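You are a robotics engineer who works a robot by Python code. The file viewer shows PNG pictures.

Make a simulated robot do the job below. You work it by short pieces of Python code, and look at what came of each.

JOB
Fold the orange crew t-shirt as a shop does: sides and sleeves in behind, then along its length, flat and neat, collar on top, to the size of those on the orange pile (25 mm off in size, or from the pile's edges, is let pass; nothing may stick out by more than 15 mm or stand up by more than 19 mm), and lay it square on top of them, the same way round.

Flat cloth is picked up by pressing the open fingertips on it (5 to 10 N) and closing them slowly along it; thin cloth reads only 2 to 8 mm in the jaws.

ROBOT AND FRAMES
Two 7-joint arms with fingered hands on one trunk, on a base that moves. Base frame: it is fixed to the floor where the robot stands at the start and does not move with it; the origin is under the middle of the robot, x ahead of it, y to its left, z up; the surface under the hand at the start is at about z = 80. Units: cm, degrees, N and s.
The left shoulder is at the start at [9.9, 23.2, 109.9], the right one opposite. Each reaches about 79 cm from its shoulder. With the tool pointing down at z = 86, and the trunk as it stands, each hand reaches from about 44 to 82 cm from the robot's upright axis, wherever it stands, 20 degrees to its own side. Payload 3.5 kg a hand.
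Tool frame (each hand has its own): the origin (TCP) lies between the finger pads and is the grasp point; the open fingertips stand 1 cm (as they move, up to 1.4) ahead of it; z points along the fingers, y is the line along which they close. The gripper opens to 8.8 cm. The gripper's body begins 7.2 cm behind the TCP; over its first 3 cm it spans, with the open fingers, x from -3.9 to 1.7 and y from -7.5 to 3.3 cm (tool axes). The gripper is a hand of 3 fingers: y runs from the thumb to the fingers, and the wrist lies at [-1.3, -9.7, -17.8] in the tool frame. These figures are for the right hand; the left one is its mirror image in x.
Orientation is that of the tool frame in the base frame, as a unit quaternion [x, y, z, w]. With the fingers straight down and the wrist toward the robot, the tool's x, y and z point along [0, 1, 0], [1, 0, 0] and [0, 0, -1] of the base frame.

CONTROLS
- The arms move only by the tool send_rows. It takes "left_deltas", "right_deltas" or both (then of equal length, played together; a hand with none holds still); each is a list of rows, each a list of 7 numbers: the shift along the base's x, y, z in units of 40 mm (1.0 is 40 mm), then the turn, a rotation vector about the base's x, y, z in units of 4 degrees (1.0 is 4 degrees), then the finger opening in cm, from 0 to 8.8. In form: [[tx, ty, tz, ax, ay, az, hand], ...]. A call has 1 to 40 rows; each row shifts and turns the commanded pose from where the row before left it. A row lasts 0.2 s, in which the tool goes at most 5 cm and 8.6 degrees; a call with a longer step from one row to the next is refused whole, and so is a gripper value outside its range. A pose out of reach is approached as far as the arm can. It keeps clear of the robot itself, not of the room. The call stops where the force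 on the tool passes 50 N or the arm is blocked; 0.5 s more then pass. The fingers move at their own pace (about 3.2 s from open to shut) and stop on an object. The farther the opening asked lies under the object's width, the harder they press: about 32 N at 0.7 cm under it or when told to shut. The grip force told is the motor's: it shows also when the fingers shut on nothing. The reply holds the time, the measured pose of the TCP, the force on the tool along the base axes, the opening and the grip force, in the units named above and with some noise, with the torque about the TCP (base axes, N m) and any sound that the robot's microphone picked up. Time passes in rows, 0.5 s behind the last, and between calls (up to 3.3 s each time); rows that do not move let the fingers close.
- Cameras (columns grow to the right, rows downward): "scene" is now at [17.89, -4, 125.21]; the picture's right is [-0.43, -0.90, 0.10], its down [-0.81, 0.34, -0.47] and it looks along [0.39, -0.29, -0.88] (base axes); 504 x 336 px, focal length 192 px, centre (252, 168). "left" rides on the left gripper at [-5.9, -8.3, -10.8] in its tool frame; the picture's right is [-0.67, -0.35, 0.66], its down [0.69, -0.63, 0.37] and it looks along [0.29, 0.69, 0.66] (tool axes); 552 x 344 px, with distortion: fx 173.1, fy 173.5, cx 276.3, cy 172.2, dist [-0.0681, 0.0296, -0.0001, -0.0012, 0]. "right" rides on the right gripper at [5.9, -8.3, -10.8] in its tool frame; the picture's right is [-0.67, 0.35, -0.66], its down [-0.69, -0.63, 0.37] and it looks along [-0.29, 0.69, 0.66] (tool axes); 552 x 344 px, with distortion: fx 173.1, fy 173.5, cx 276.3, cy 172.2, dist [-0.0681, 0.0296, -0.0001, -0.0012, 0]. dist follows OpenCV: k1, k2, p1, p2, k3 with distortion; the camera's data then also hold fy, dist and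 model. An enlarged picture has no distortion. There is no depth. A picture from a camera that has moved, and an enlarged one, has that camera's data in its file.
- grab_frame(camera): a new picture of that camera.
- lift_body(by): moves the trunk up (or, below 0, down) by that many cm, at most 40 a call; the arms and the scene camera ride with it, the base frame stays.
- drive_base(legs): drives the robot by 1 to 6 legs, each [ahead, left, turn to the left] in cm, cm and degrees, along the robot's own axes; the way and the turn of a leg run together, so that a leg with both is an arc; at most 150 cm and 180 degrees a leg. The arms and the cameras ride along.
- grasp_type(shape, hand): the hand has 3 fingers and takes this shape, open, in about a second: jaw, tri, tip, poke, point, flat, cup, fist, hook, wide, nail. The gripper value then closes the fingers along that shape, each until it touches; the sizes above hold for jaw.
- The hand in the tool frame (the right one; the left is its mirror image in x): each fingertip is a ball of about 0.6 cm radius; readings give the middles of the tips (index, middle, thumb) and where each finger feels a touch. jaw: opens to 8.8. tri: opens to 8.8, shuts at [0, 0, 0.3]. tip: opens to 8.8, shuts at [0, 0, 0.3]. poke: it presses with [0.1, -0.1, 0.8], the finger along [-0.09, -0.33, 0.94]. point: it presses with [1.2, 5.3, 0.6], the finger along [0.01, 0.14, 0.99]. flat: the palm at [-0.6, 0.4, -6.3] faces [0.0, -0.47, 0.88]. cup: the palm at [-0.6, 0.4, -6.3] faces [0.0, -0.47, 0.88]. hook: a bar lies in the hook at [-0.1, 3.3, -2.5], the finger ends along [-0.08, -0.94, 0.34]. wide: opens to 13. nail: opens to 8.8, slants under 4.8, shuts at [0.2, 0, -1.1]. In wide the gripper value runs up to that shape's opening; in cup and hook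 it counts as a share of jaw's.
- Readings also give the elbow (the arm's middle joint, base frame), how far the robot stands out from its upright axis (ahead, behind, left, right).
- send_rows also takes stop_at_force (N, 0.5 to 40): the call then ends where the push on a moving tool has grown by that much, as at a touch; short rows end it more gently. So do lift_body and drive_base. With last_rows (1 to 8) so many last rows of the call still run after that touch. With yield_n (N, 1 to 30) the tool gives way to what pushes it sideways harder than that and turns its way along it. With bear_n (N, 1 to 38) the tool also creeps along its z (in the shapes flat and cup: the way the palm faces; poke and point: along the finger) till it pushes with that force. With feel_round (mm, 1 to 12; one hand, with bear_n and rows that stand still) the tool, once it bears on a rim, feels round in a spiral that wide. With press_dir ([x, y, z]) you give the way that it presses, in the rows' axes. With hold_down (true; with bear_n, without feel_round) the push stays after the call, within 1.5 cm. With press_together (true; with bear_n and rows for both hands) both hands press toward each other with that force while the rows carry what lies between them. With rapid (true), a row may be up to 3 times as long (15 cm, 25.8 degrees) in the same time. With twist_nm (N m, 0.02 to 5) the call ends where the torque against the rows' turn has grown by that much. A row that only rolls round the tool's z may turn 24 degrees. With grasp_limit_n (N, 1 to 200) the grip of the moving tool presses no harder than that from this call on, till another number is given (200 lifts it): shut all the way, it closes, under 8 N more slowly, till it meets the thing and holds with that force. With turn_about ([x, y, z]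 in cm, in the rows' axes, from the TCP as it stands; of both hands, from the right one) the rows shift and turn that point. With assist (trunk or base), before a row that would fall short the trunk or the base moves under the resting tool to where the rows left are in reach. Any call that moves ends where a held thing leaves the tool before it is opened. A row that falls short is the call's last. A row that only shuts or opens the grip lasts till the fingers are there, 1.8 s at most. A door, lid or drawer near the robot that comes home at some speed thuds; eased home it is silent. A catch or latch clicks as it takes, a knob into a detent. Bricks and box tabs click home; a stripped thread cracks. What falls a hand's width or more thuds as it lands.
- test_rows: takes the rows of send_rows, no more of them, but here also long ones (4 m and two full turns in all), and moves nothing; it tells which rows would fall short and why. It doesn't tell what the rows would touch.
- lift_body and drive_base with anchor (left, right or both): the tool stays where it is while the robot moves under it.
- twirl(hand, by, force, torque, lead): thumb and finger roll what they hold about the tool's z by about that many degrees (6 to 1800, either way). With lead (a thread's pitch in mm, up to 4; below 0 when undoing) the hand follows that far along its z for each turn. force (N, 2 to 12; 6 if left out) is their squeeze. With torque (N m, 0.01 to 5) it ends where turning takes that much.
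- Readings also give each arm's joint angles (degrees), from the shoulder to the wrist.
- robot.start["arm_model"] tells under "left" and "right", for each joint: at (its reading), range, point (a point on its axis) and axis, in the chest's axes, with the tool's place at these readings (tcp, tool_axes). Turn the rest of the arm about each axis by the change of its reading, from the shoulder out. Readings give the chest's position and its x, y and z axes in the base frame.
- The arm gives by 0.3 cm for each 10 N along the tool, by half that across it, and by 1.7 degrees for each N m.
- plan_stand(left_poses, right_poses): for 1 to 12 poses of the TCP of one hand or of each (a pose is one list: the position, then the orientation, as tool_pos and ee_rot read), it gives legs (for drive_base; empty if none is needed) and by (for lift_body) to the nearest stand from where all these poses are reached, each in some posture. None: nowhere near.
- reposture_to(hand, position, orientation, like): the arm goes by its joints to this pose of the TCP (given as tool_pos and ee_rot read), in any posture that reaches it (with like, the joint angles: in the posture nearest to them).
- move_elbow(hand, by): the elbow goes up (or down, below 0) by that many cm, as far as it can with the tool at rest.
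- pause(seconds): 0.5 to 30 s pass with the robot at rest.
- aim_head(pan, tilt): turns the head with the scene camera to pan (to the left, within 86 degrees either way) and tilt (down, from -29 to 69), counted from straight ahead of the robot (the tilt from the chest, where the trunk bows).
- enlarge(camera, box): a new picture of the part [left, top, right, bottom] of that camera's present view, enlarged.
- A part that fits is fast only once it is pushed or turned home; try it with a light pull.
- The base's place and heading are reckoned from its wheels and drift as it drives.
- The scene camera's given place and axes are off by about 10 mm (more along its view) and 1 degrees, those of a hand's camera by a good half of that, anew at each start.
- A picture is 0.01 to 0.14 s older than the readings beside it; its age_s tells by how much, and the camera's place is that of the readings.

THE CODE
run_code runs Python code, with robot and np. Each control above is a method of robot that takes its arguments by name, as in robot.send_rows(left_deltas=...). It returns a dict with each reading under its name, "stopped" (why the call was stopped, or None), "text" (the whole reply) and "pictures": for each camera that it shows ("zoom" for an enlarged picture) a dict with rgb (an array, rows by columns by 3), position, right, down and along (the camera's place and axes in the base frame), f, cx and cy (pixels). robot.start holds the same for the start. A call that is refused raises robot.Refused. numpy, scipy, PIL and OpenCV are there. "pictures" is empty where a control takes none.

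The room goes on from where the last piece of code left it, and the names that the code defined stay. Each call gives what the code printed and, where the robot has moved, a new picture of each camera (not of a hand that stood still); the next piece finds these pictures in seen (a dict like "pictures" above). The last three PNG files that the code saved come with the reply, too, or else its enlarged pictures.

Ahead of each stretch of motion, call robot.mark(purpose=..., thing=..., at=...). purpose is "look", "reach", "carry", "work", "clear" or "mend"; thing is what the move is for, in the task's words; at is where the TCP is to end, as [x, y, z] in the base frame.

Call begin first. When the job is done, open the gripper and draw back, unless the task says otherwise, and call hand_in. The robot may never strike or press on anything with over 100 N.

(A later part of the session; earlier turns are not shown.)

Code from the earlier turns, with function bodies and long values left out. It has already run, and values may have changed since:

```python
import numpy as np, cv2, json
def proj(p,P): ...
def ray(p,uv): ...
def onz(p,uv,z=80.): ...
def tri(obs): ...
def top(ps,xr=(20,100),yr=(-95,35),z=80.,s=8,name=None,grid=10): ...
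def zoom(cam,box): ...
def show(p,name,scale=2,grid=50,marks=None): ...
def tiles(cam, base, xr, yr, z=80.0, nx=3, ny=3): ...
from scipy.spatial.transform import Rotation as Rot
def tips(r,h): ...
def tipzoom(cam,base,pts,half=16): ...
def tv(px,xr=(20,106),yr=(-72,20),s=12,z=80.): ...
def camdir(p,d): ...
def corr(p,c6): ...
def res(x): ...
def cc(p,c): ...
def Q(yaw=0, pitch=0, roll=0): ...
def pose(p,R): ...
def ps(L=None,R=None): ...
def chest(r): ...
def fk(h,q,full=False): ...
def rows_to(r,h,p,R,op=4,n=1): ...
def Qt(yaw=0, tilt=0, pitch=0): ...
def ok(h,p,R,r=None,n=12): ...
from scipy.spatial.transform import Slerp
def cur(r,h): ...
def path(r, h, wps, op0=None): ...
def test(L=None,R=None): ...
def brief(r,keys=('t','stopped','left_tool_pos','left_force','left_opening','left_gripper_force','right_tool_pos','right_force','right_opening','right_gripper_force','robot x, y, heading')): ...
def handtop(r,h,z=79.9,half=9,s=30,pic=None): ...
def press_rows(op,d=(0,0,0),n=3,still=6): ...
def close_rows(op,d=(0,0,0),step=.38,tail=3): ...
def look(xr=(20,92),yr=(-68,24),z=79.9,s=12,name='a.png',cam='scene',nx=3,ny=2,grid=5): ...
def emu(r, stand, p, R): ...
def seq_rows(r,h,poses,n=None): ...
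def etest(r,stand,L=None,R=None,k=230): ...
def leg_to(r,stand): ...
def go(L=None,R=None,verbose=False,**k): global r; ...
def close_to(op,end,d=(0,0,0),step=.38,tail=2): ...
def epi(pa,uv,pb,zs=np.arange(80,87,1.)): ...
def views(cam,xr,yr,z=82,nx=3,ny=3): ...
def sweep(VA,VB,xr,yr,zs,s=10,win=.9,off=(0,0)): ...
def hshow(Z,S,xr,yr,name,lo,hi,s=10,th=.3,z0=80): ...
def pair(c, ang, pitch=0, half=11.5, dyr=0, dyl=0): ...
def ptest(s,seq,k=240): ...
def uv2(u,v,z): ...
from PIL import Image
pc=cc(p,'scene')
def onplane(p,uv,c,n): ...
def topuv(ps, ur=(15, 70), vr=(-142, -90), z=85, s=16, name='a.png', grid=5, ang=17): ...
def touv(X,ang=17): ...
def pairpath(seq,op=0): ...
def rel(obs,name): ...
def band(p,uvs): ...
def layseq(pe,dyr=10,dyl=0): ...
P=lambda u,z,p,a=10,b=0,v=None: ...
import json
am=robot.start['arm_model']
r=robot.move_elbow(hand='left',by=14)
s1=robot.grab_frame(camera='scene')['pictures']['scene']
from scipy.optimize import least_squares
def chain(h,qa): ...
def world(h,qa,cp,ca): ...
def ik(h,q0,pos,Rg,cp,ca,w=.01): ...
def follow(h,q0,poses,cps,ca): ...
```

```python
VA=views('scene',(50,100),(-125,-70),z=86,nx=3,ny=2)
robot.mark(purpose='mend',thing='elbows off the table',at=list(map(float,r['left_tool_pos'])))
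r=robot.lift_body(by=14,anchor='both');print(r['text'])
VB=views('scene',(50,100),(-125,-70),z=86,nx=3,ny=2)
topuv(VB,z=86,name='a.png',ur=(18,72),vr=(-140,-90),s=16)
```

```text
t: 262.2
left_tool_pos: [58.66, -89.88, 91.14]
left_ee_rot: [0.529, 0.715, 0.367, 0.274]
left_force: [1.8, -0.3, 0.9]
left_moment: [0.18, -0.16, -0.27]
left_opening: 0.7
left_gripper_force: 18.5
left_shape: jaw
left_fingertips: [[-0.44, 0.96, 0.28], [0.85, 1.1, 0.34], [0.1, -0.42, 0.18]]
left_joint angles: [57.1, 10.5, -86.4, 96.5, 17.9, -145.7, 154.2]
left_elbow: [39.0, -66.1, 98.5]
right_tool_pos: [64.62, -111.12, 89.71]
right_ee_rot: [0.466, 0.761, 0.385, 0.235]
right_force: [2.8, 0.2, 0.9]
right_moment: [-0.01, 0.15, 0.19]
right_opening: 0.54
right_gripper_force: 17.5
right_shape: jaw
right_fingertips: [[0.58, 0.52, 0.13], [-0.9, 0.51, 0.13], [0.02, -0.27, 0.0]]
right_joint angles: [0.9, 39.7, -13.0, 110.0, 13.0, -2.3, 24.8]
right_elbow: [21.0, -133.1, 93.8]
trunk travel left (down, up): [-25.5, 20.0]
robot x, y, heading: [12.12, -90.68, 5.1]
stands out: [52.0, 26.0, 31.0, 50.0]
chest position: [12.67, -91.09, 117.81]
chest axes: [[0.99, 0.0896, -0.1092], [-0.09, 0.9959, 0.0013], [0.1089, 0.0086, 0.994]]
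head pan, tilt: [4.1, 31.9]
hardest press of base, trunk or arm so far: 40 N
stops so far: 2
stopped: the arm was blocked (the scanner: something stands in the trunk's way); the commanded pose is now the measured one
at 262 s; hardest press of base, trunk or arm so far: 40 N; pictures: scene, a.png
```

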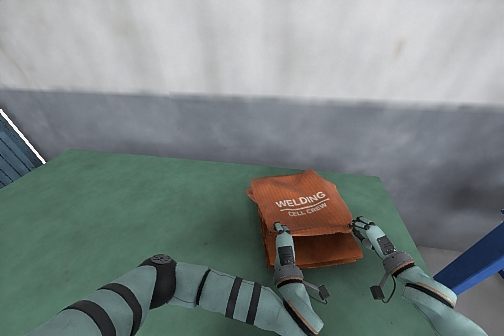

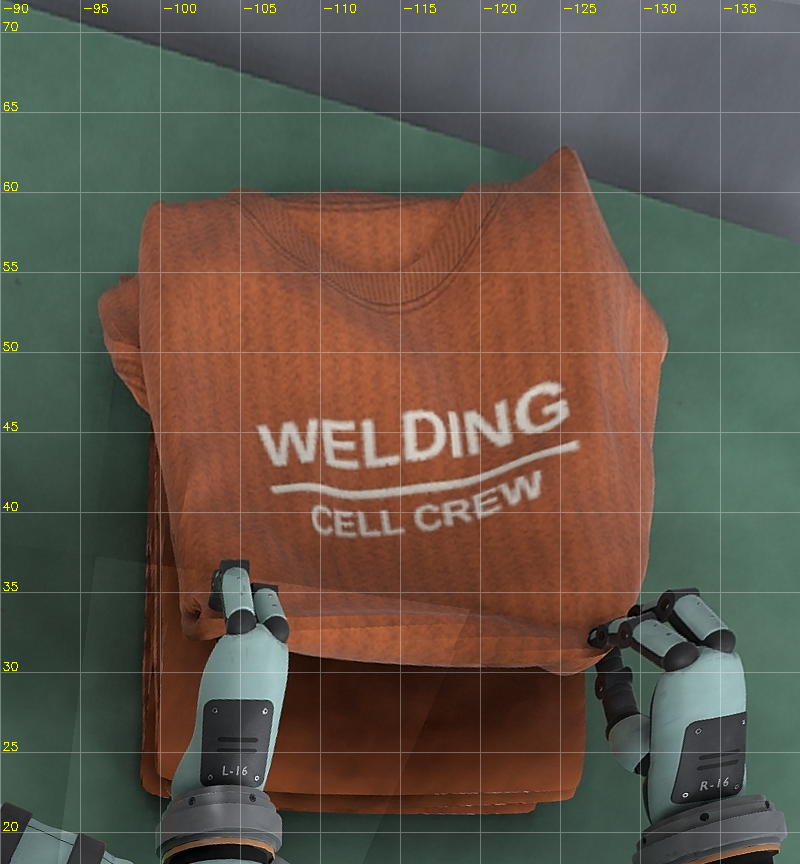

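```python
def rotv(ps,ang=17):
    Rz=Rot.from_euler('z',-ang,degrees=True);qs=[]
    for p in ps:
        q=dict(p)
        for k in('position','right','down','along'): q[k]=Rz.apply(np.array(p[k],float))
        qs.append(q)
    return qs
print(VA[0]['position'],VB[0]['position'])
ur=(20,66);vr=(-135,-93)
Z,S=sweep(rotv(VA),rotv(VB),ur,vr,np.arange(82,95,.25));hshow(Z,S,ur,vr,'a.png',83,93)
q=zoom('scene',[240,160,380,275]);show(q,'b.png',3,0)
print(touv(r['left_tool_pos']),touv(r['right_tool_pos']))
```

```text
[ 32.19156988 -87.92071257 128.18154424] [ 26.45136342 -88.44417549 139.26118478]
[  29.81846816 -103.10319566   91.14      ] [  29.3080695  -125.15764404   89.71      ]
at 262 s; hardest press of base, trunk or arm so far: 40 N; pictures: a.png, b.png
```

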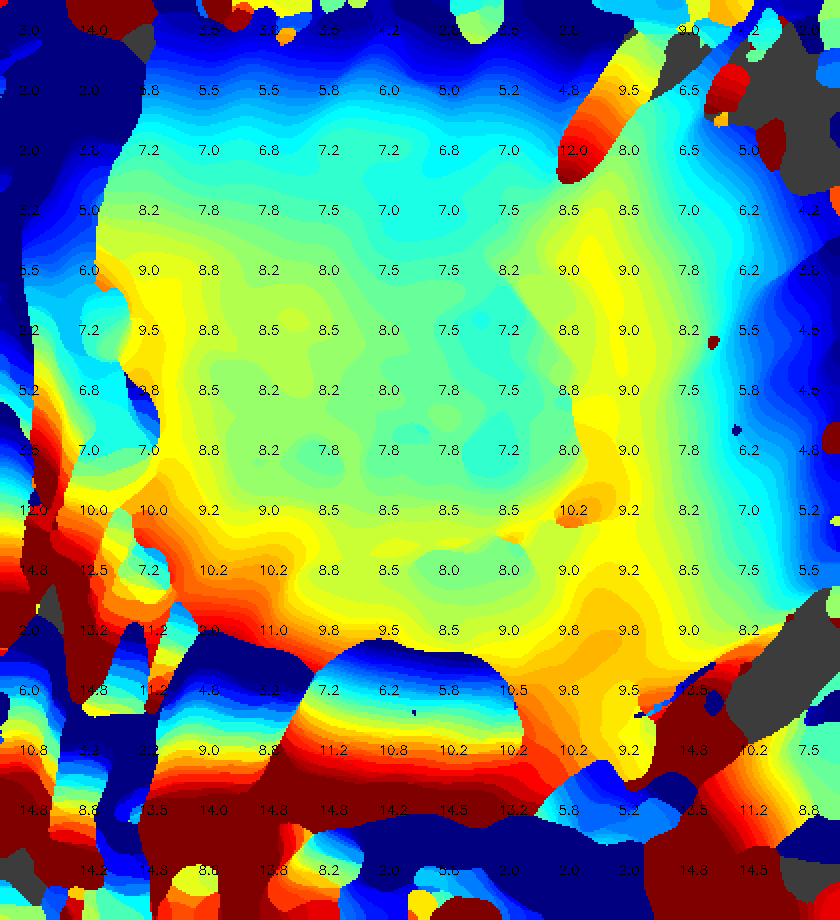

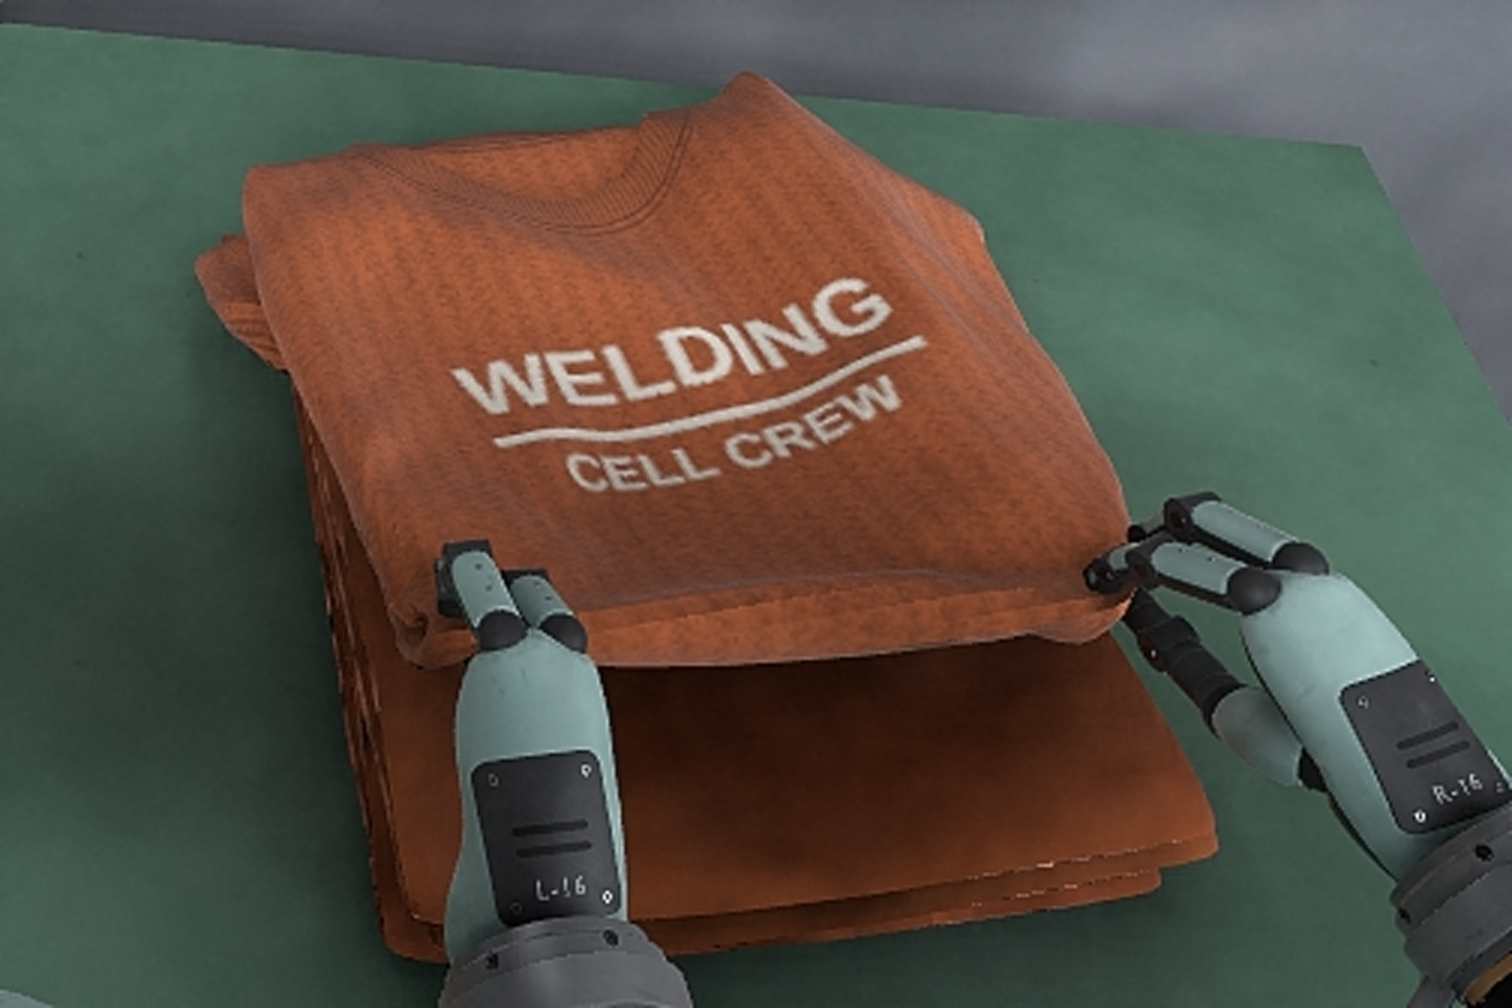

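```python
q=zoom('scene',[240,170,285,215]);show(q,'a.png',2,0)
q=zoom('right',[100,0,330,260]);show(q,'b.png',2,0)
q=zoom('left',[250,0,552,260]);show(q,'c.png',2,0)
```

```text
at 262 s; hardest press of base, trunk or arm so far: 40 N; pictures: a.png, b.png, c.png
```

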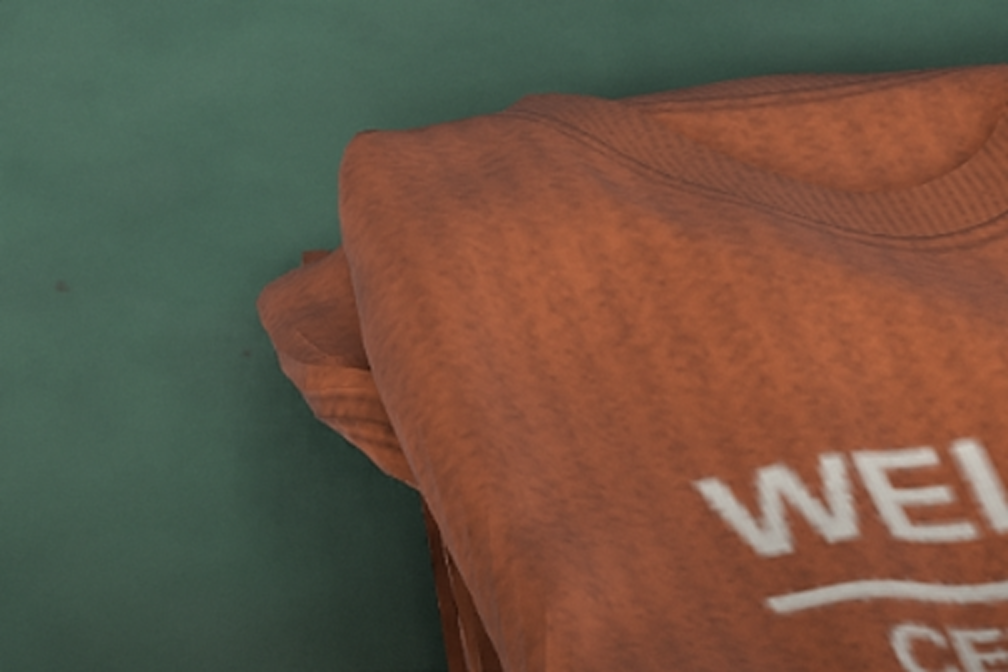

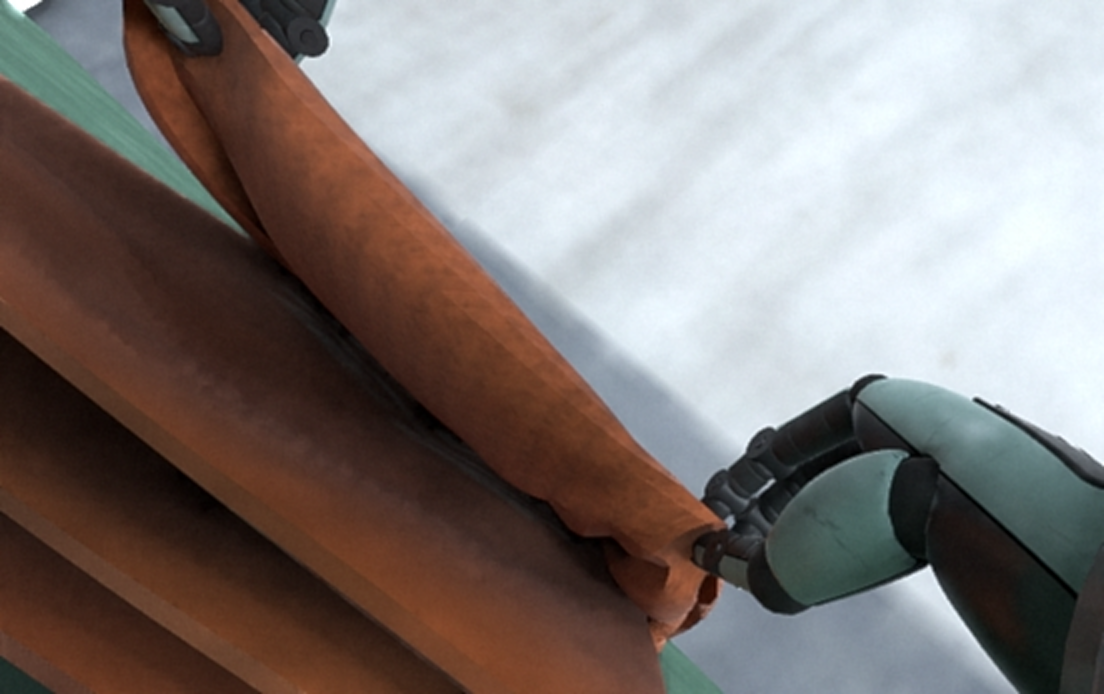

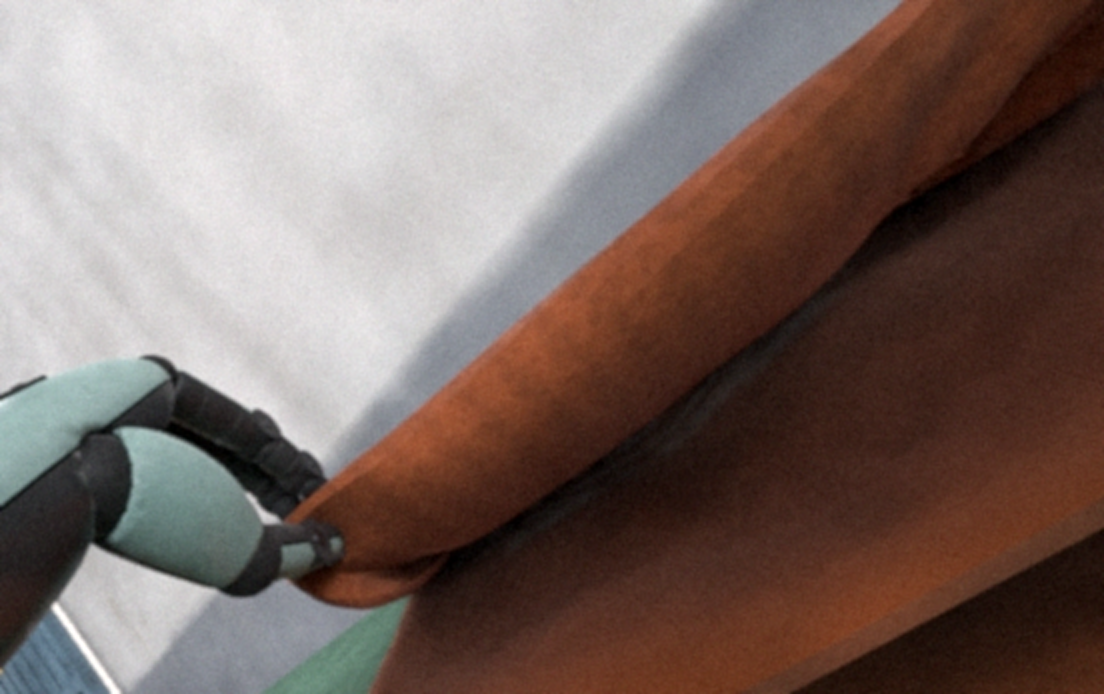

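```python
def elbows(h,rows):
    p,Rg=cur(r,h);qa=np.array(r[h+'_joint angles'],float);lo=999;out=[]
    for w in rows:
        p=p+4*np.array(w[:3]);Rg=Rot.from_rotvec(np.radians(4*np.array(w[3:6])))*Rg
        qa,e=ik(h,qa,p,Rg,r['chest position'],r['chest axes']);pts,_=world(h,qa,r['chest position'],r['chest axes']);out.append(np.r_[pts[3],pts[5]])
    out=np.array(out);print(h,'lowest elbow',out[out[:,2].argmin(),:3].round(1),'lowest wrist',out[out[:,5].argmin(),3:].round(1))
VC=-114.0
seq=[(5,P(27.3,88.2,50)),(12,P(24.8,86.7,46))]
L,R=pairpath(seq);elbows('left',L);elbows('right',R)
robot.mark(purpose='carry',thing='folded orange t-shirt',at=list(map(float,seq[-1][1][1][0])))
go(L,R,grasp_limit_n=18);print(r['left_elbow'],r['right_elbow'])
V=views('scene',(50,100),(-125,-70),z=86,nx=2,ny=2)
topuv(V,z=86.5,name='a.png',ur=(18,66),vr=(-138,-90),s=18)
```

```text
sep 22.1 22.2
left lowest elbow [ 35.8 -67.1  95.3] lowest wrist [ 35.3 -95.5  91.8]
right lowest elbow [  21.1 -133.3   93.9] lowest wrist [  43.7 -122.3   91.9]
t: 264.9 | stopped: None | left_tool_pos: [53.8, -91.16, 86.96] | left_force: [2.2, -0.5, 3.6] | left_opening: 0.69 | left_gripper_force: 17.8 | right_tool_pos: [60.31, -112.37, 86.78] | right_force: [2.1, 0.8, 3.5] | right_opening: 0.54 | right_gripper_force: 17.8 | robot x, y, heading: [12.12, -90.67, 5.1]
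[33.2, -66.9, 93.3] [17.6, -134.8, 95.11]
at 265 s; hardest press of base, trunk or arm so far: 40 N; pictures: scene, right, left, a.png
```

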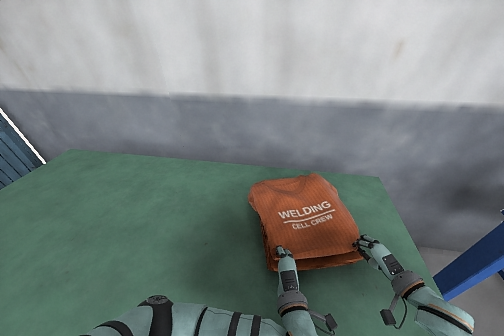

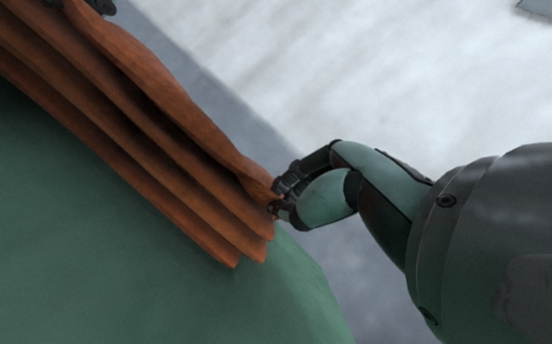

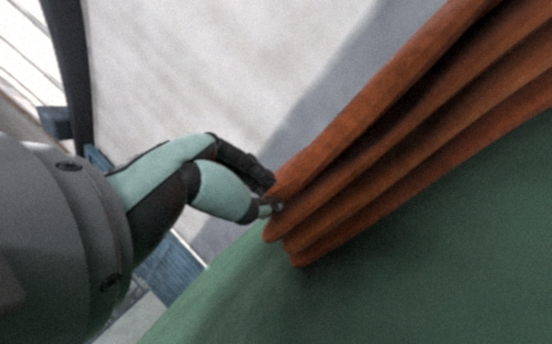

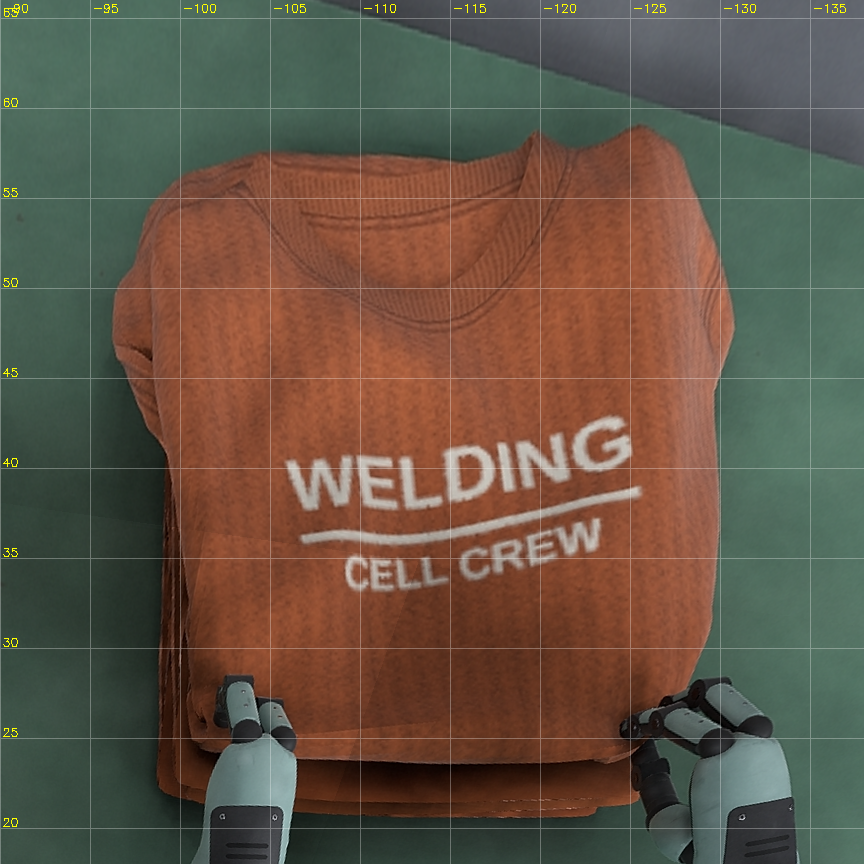

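```python
pl,Rl=cur(r,'left');pr,Rr=cur(r,'right')
ub=np.array(uv2(1,0,0));vb=np.array(uv2(0,1,0));zb=np.array([0,0,1.])
def rel_path(h,p0,R0,pend,Rend):
    return path(r,h,[(5,p0+0.9*zb-0.1*ub,R0,3.0),(7,p0+1.0*zb-0.4*ub,R0,3.2),(12,p0+1.2*zb-5*ub,R0,4),(17,p0+8*zb-6*ub+(pend-p0)@vb*vb*.4,Slerp([0,1],Rot.concatenate([R0,Rend]))(.45),4),(25,pend,Rend,4)],0.6)
PL=np.array(uv2(25,-95,101));PR=np.array(uv2(25,-129,101))
L=rel_path('left',pl,Rl,PL,Q(0,8));R=rel_path('right',pr,Rr,PR,Q(25,8))
test(L,R);elbows('left',L);elbows('right',R)
```

```text
every row is in reach
left fingertips at the last pose, as now bent (base frame): [[52.8, -84.0, 100.6], [53.0, -82.7, 100.6], [51.3, -83.4, 100.6]]
right fingertips at the last pose, as now bent (base frame): [[61.9, -115.0, 100.9], [62.5, -116.5, 101.0], [61.4, -116.1, 101.0]]
left lowest elbow [ 29.7 -66.9  91.2] lowest wrist [ 34.7 -95.7  92.3]
right lowest elbow [  17.7 -134.8   95.1] lowest wrist [  43.5 -122.3   92.2]
at 268 s; hardest press of base, trunk or arm so far: 40 N; pictures: scene
```

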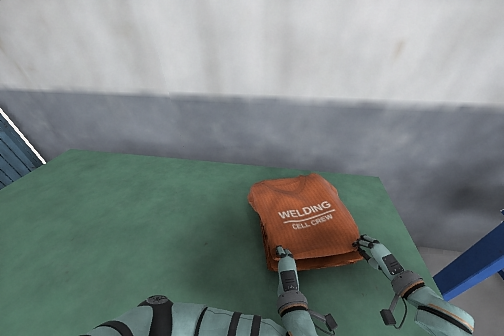

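```python
robot.mark(purpose='clear',thing='folded orange t-shirt',at=list(map(float,pl+[0,0,1])))
L=path(r,'left',[(6,pl+0.9*zb-0.3*ub,Rl,3.2)],0.6)+[[0,0,0,0,0,0,3.2]]
R=path(r,'right',[(6,pr+1.0*zb-0.3*ub,Rr,3.2)],0.6)+[[0,0,0,0,0,0,3.2]]
go(L,R);print(r['left_fingertips'],r['right_fingertips'],r['left_elbow'],r['right_elbow'])
```

```text
t: 271.0 | stopped: None | left_tool_pos: [53.48, -91.3, 87.9] | left_force: [2.4, 0.0, 5.0] | left_opening: 3.47 | left_gripper_force: 10.9 | right_tool_pos: [59.92, -112.45, 87.88] | right_force: [0.1, 1.1, 3.4] | right_opening: 3.34 | right_gripper_force: 0.1 | robot x, y, heading: [12.12, -90.68, 5.1]
[[-0.51, 2.21, 0.4], [0.83, 2.2, 0.37], [-0.03, -2.47, 0.24]] [[0.51, 2.18, 0.24], [-0.93, 2.17, 0.28], [0.0, -2.46, 0.34]] [33.1, -67.0, 93.2] [17.4, -135.2, 95.5]
at 271 s; hardest press of base, trunk or arm so far: 40 N; pictures: scene, right, left
```

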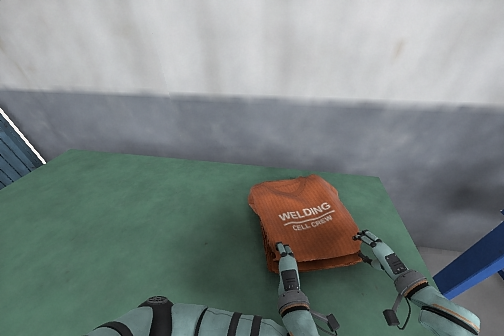

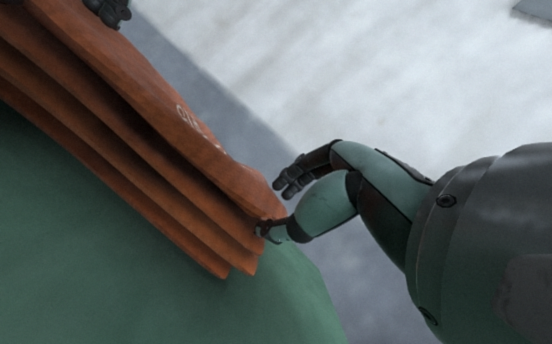

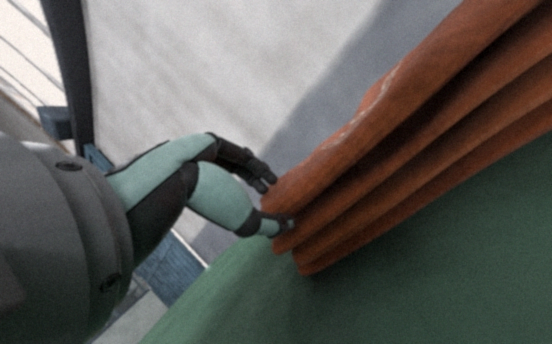

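```python
pl,Rl=cur(r,'left');pr,Rr=cur(r,'right')
def rel_path(h,p0,R0,pend,Rend):
    SL=Slerp([0,1],Rot.concatenate([R0,Rend]))
    return path(r,h,[(3,p0+0.45*zb-1.2*ub,R0,3.4),(6,p0+1.2*zb-4*ub,SL(.05),3.6),(11,p0+8*zb-4.5*ub+(pend-p0)@vb*vb*.4,SL(.5),4),(18,pend,Rend,4)],3.2)
L=rel_path('left',pl,Rl,PL,Q(0,8));R=rel_path('right',pr,Rr,PR,Q(25,8))
elbows('left',L);elbows('right',R)
robot.mark(purpose='clear',thing='folded orange t-shirt',at=list(map(float,PL)))
go(L,R);print(r['left_elbow'],r['right_elbow'])
VS=views('scene',(50,100),(-125,-70),z=86,nx=3,ny=2)
topuv(VS,z=87,name='a.png',ur=(18,66),vr=(-138,-90),s=18)
```

```text
left lowest elbow [ 30.2 -67.3  91.6] lowest wrist [ 34.3 -95.9  93.3]
right lowest elbow [  17.3 -135.3   95.5] lowest wrist [  42.9 -122.5   93.3]
t: 276.3 | stopped: None | left_tool_pos: [51.74, -83.48, 100.81] | left_force: [-0.6, 0.0, -0.4] | left_opening: 3.89 | left_gripper_force: 0.0 | right_tool_pos: [61.71, -115.93, 100.93] | right_force: [-0.1, -1.1, -1.2] | right_opening: 3.87 | right_gripper_force: 0.1 | robot x, y, heading: [12.12, -90.67, 5.1]
[29.7, -72.8, 91.9] [30.8, -142.3, 115.3]
at 276 s; hardest press of base, trunk or arm so far: 40 N; pictures: scene, right, left, a.png
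```

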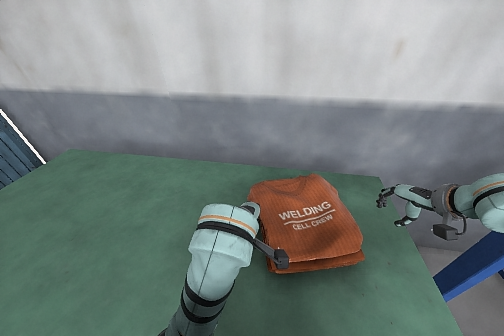

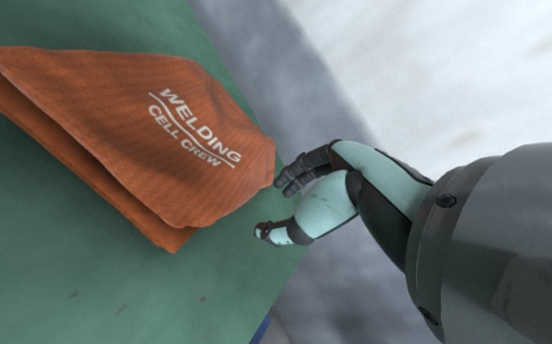

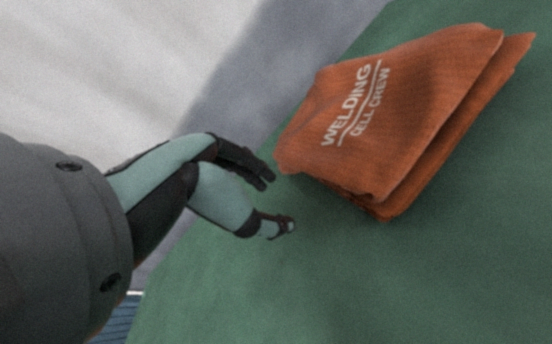

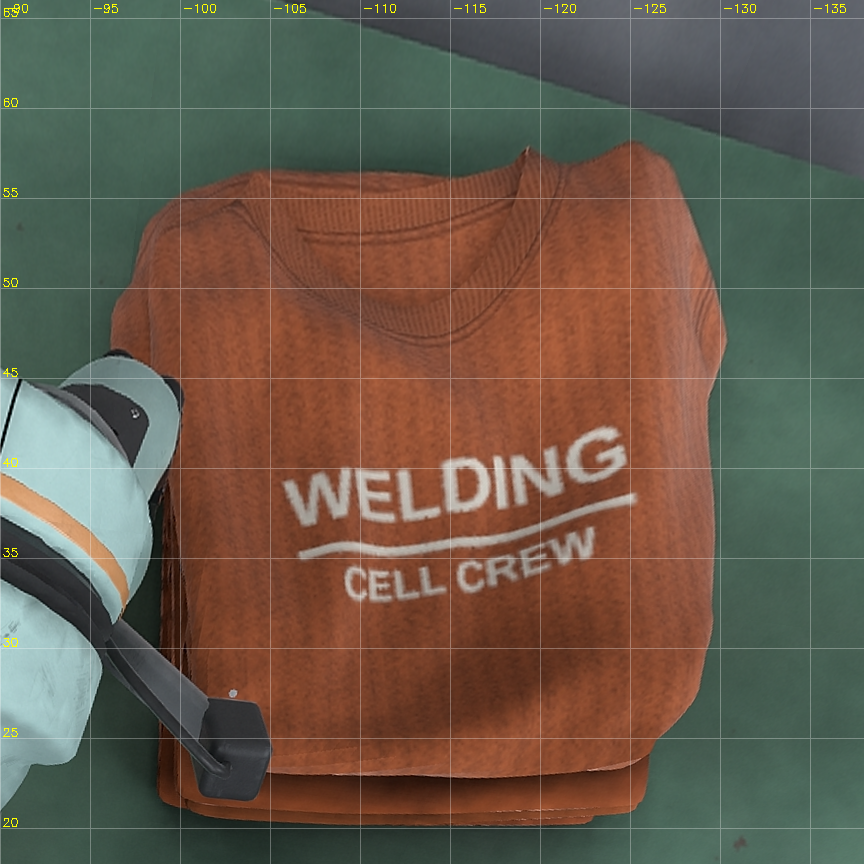

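```python
VR=views('right',(52,98),(-112,-76),z=86,nx=2,ny=2);VL=views('left',(52,98),(-112,-76),z=86,nx=2,ny=2)
ur=(20,62);vr=(-135,-93)
zs=np.arange(82,94,.2)
Z1,S1=sweep(rotv(VS),rotv(VR),ur,vr,zs);hshow(Z1,S1,ur,vr,'a.png',84,92)
q=zoom('right',[0,20,300,265]);show(q,'b.png',2,0)
q=zoom('left',[260,10,545,230]);show(q,'c.png',2,0)
```

```text
at 276 s; hardest press of base, trunk or arm so far: 40 N; pictures: a.png, b.png, c.png
```

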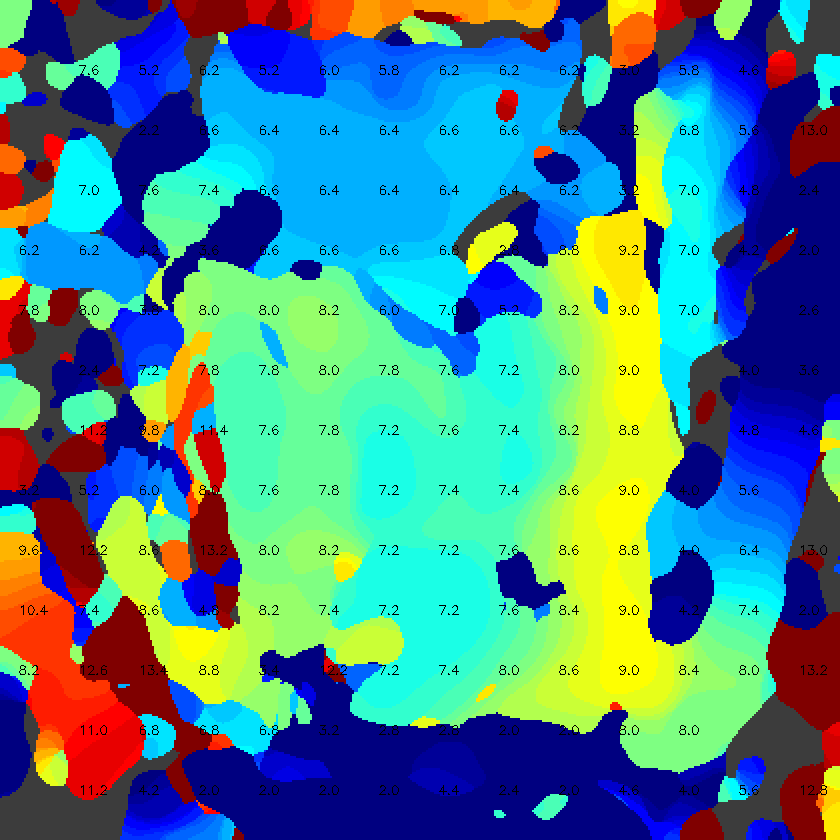

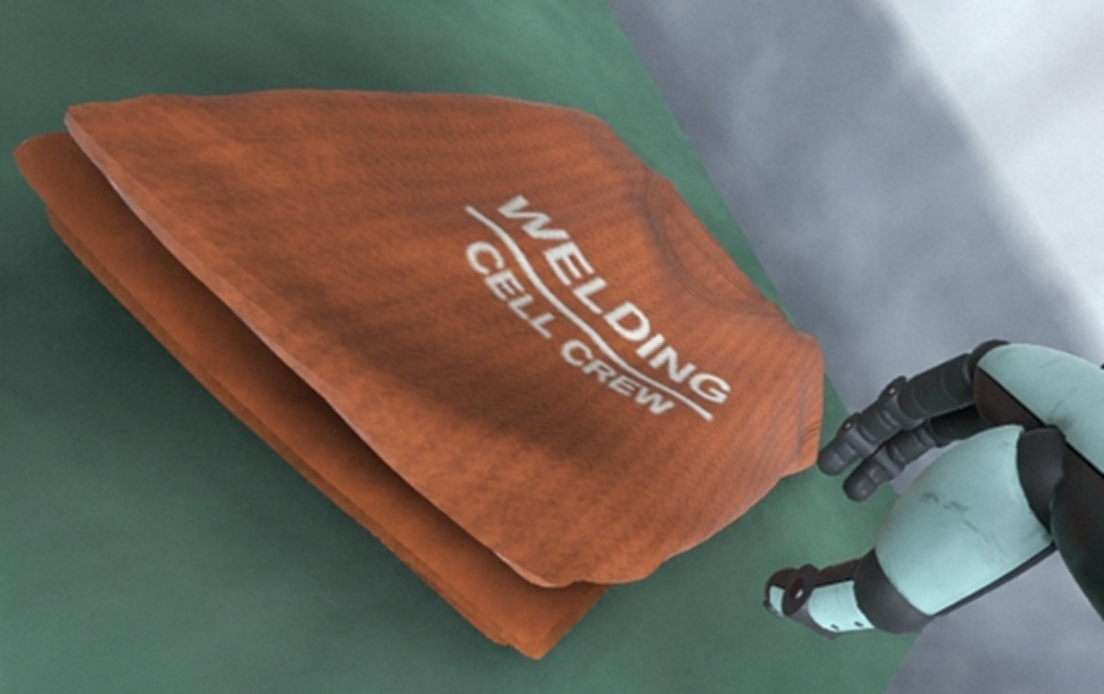

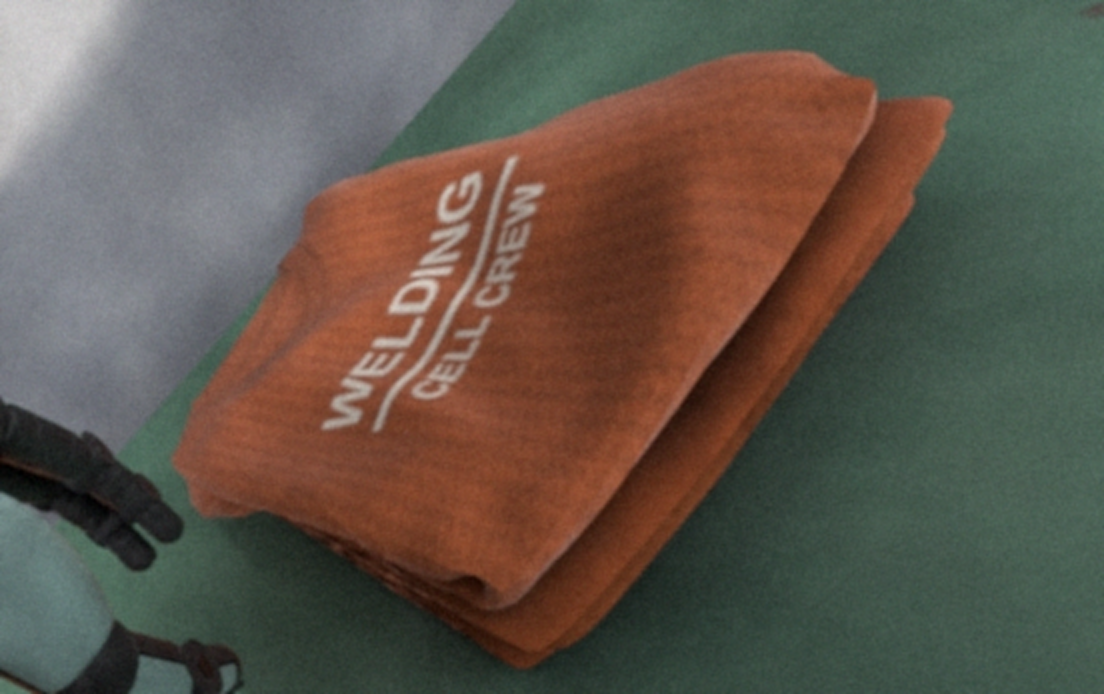

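```python
s=VS[0]
def az(p,uv):
    d=ray(p,uv);return p['position'][:2],d[:2]/np.linalg.norm(d[:2])
def meet(a,b):
    t=np.linalg.solve(np.array([a[1],-b[1]]).T,b[0]-a[0]);return (a[0]+t[0]*a[1]).round(1)
for u1 in [(445,272),(460,297)]:
    for u2 in [(366,88),(380,88),(390,95),(402,92)]:
        print(u1,u2,meet(az(s,u1),az(pc,u2)))
print(r['left_joint angles'],r['right_joint angles'])
print(onz(s,(378,177),79.8),onz(s,(455,330),79.8))
```

```text
(445, 272) (366, 88) [  85.7 -176.1]
(445, 272) (380, 88) [  64.  -143.9]
(445, 272) (390, 95) [  51.1 -124.9]
(445, 272) (402, 92) [  43.9 -114.3]
(460, 297) (366, 88) [ 128.1 -273.7]
(460, 297) (380, 88) [  79.  -184.3]
(460, 297) (390, 95) [  57.6 -145.3]
(460, 297) (402, 92) [  47.4 -126.6]
[32.6, -8.5, -27.5, 133.2, 53.7, -163.9, 92.5] [30.2, 83.4, -20.5, 124.5, 82.6, -63.9, 49.0]
[ 103.00107427 -134.34698635   79.8       ] [  46.35029095 -133.44813416   79.8       ]
at 276 s; hardest press of base, trunk or arm so far: 40 N; pictures: none, as the robot has not moved
```

```python
PR=np.array(uv2(37,-140,88))
R=path(r,'right',[(7,uv2(30,-138,97),Q(52,18),5),(14,PR,Q(80,30),6)],3.9)
elbows('right',R)
robot.mark(purpose='look',thing='right side of the folded orange t-shirt',at=list(map(float,PR)))
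go(None,R);print(r['right_elbow'])
p=robot.grab_frame(camera='right')['pictures']['right'];show(p,'a.png',2,50)
```

```text
right lowest elbow [  38.8 -134.   105. ] lowest wrist [  70.7 -138.5  100. ]
NOT SENT right hand would fall short: row 12, 13, 14 (row 12: the arm is stretched; short by 0.4 cm and 1.0 degrees; the last pose is in reach with the trunk moved by -15.0 cm; with assist the robot looks for a place from which the rows are in reach)
right fingertips at the last pose, as now bent (base frame): [[76.3, -120.7, 89.0], [77.7, -120.8, 89.0], [76.0, -125.1, 86.4]]
[30.8, -142.3, 115.3]
at 276 s; hardest press of base, trunk or arm so far: 40 N; pictures: scene, a.png
```

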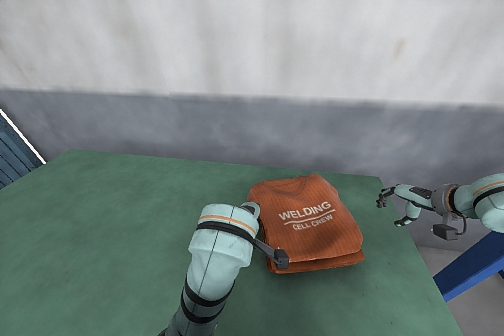

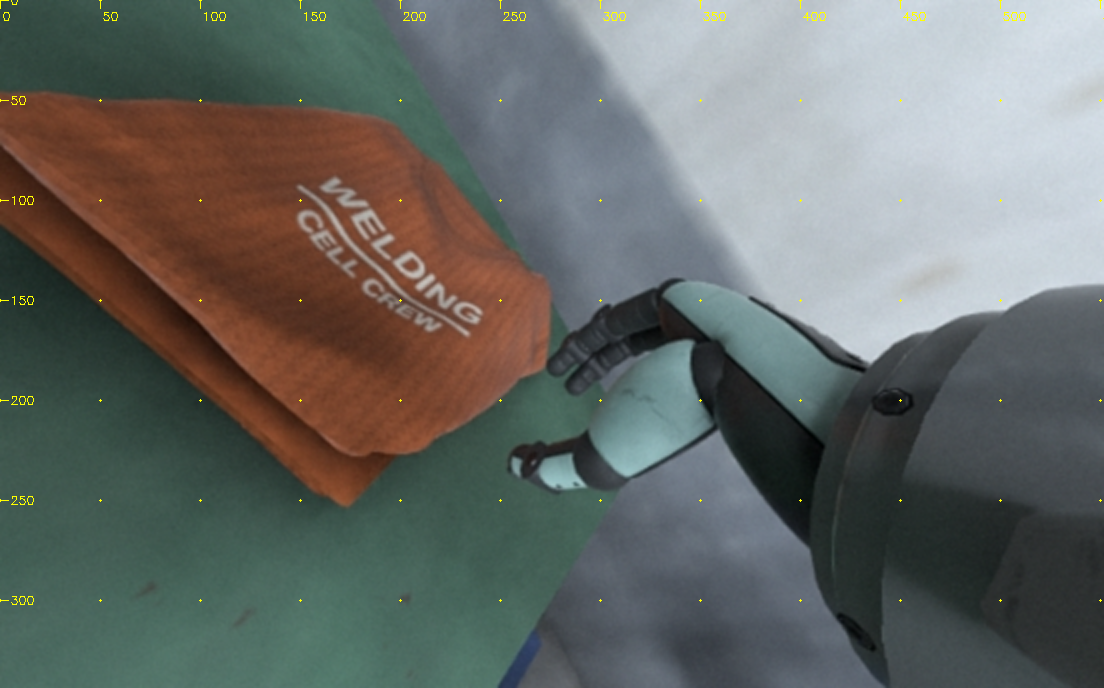

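```python
PR=np.array(uv2(33,-138,88))
R=path(r,'right',[(6,uv2(28,-136,97),Q(48,18),5),(13,PR,Q(72,32),6)],3.9)
robot.mark(purpose='look',thing='right side of the folded orange t-shirt',at=list(map(float,PR)))
go(None,R);print(r['right_elbow'])
p=robot.grab_frame(camera='right')['pictures']['right'];show(p,'a.png',2,50)
```

```text
t: 279.5 | stopped: None | left_tool_pos: [51.7, -83.49, 100.82] | left_force: [-0.1, 0.2, -0.3] | left_opening: 3.89 | left_gripper_force: 0.1 | right_tool_pos: [71.88, -122.38, 87.93] | right_force: [0.2, 1.4, 1.2] | right_opening: 5.97 | right_gripper_force: 0.0 | robot x, y, heading: [12.12, -90.67, 5.1]
[40.2, -131.4, 103.5]
at 279 s; hardest press of base, trunk or arm so far: 40 N; pictures: scene, right, a.png
```

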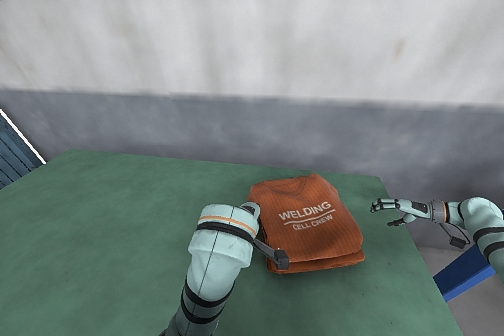

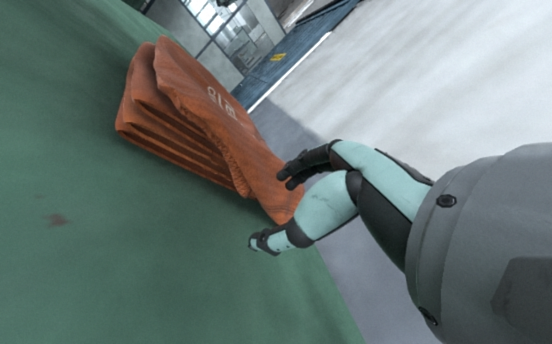

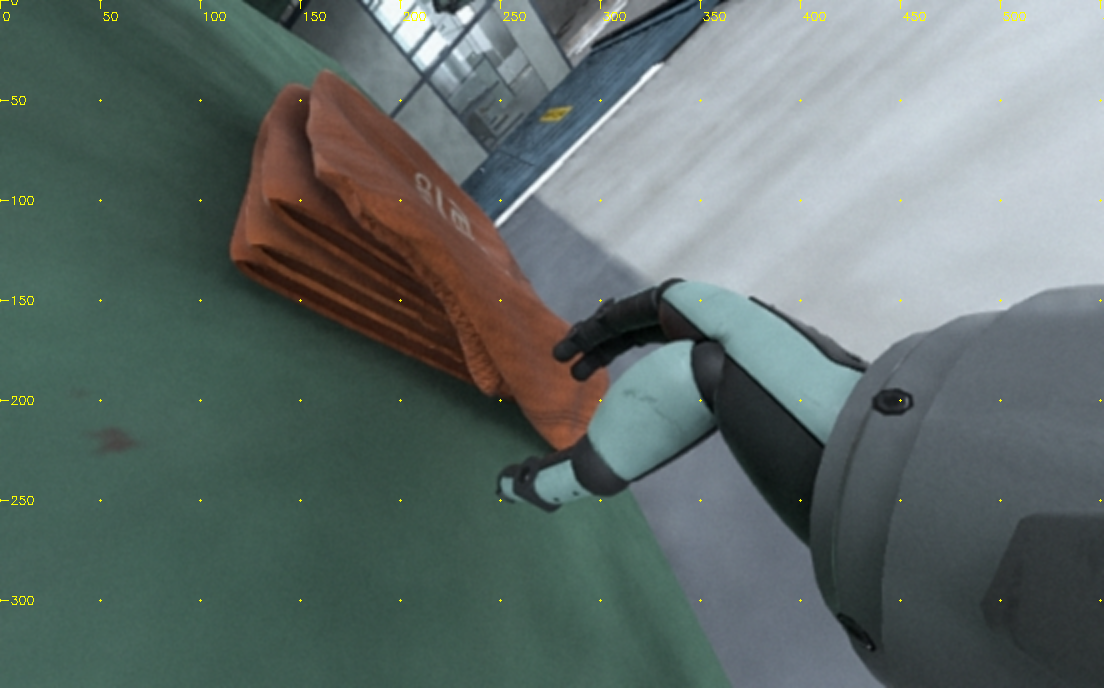

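```python
def upright(ps,target,fov=40,size=(1400,700),name='a.png'):
    # re-render hand camera pictures as a level view aimed at target
    o=np.array(ps[0]['position']);a=np.array(target,float)-o;a/=np.linalg.norm(a);rt=np.cross(a,[0,0,1]);rt/=np.linalg.norm(rt);dn=np.cross(a,rt)
    W,H=size;f=W/2/np.tan(np.radians(fov/2));X,Y=np.meshgrid((np.arange(W)+.5-W/2)/f,(np.arange(H)+.5-H/2)/f)
    Pw=o+50*(a+X[...,None]*rt+Y[...,None]*dn);out=np.zeros((H,W,3),np.uint8)
    for p in ps:
        uv=np.nan_to_num(proj(p,Pw),nan=-99).astype(np.float32)-.5
        im=cv2.remap(np.ascontiguousarray(p['rgb']),uv[...,0],uv[...,1],cv2.INTER_CUBIC);h,w=p['rgb'].shape[:2]
        m=(uv[...,0]>1)&(uv[...,0]<w-2)&(uv[...,1]>1)&(uv[...,1]<h-2);out[m]=im[m]
    if name: Image.fromarray(out).save(name)
    return dict(rgb=out,position=o,right=rt,down=dn,along=a,f=f,cx=W/2,cy=H/2)
Zs_=[cc(q,'right') for q in [p,zoom('right',[105,30,215,140]),zoom('right',[160,80,260,180]),zoom('right',[215,135,315,235])]]
U=upright(Zs_,uv2(34,-128,85.5),fov=70,size=(1500,750))
q=zoom('right',[145,65,205,125]);U2=upright(Zs_+[cc(q,'right')],uv2(26,-127,86.5),fov=30,size=(1200,700),name='b.png')
print(touv(U['position']))
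```

```text
[  20.1731982  -145.58009073   92.71305228]
at 279 s; hardest press of base, trunk or arm so far: 40 N; pictures: a.png, b.png
```

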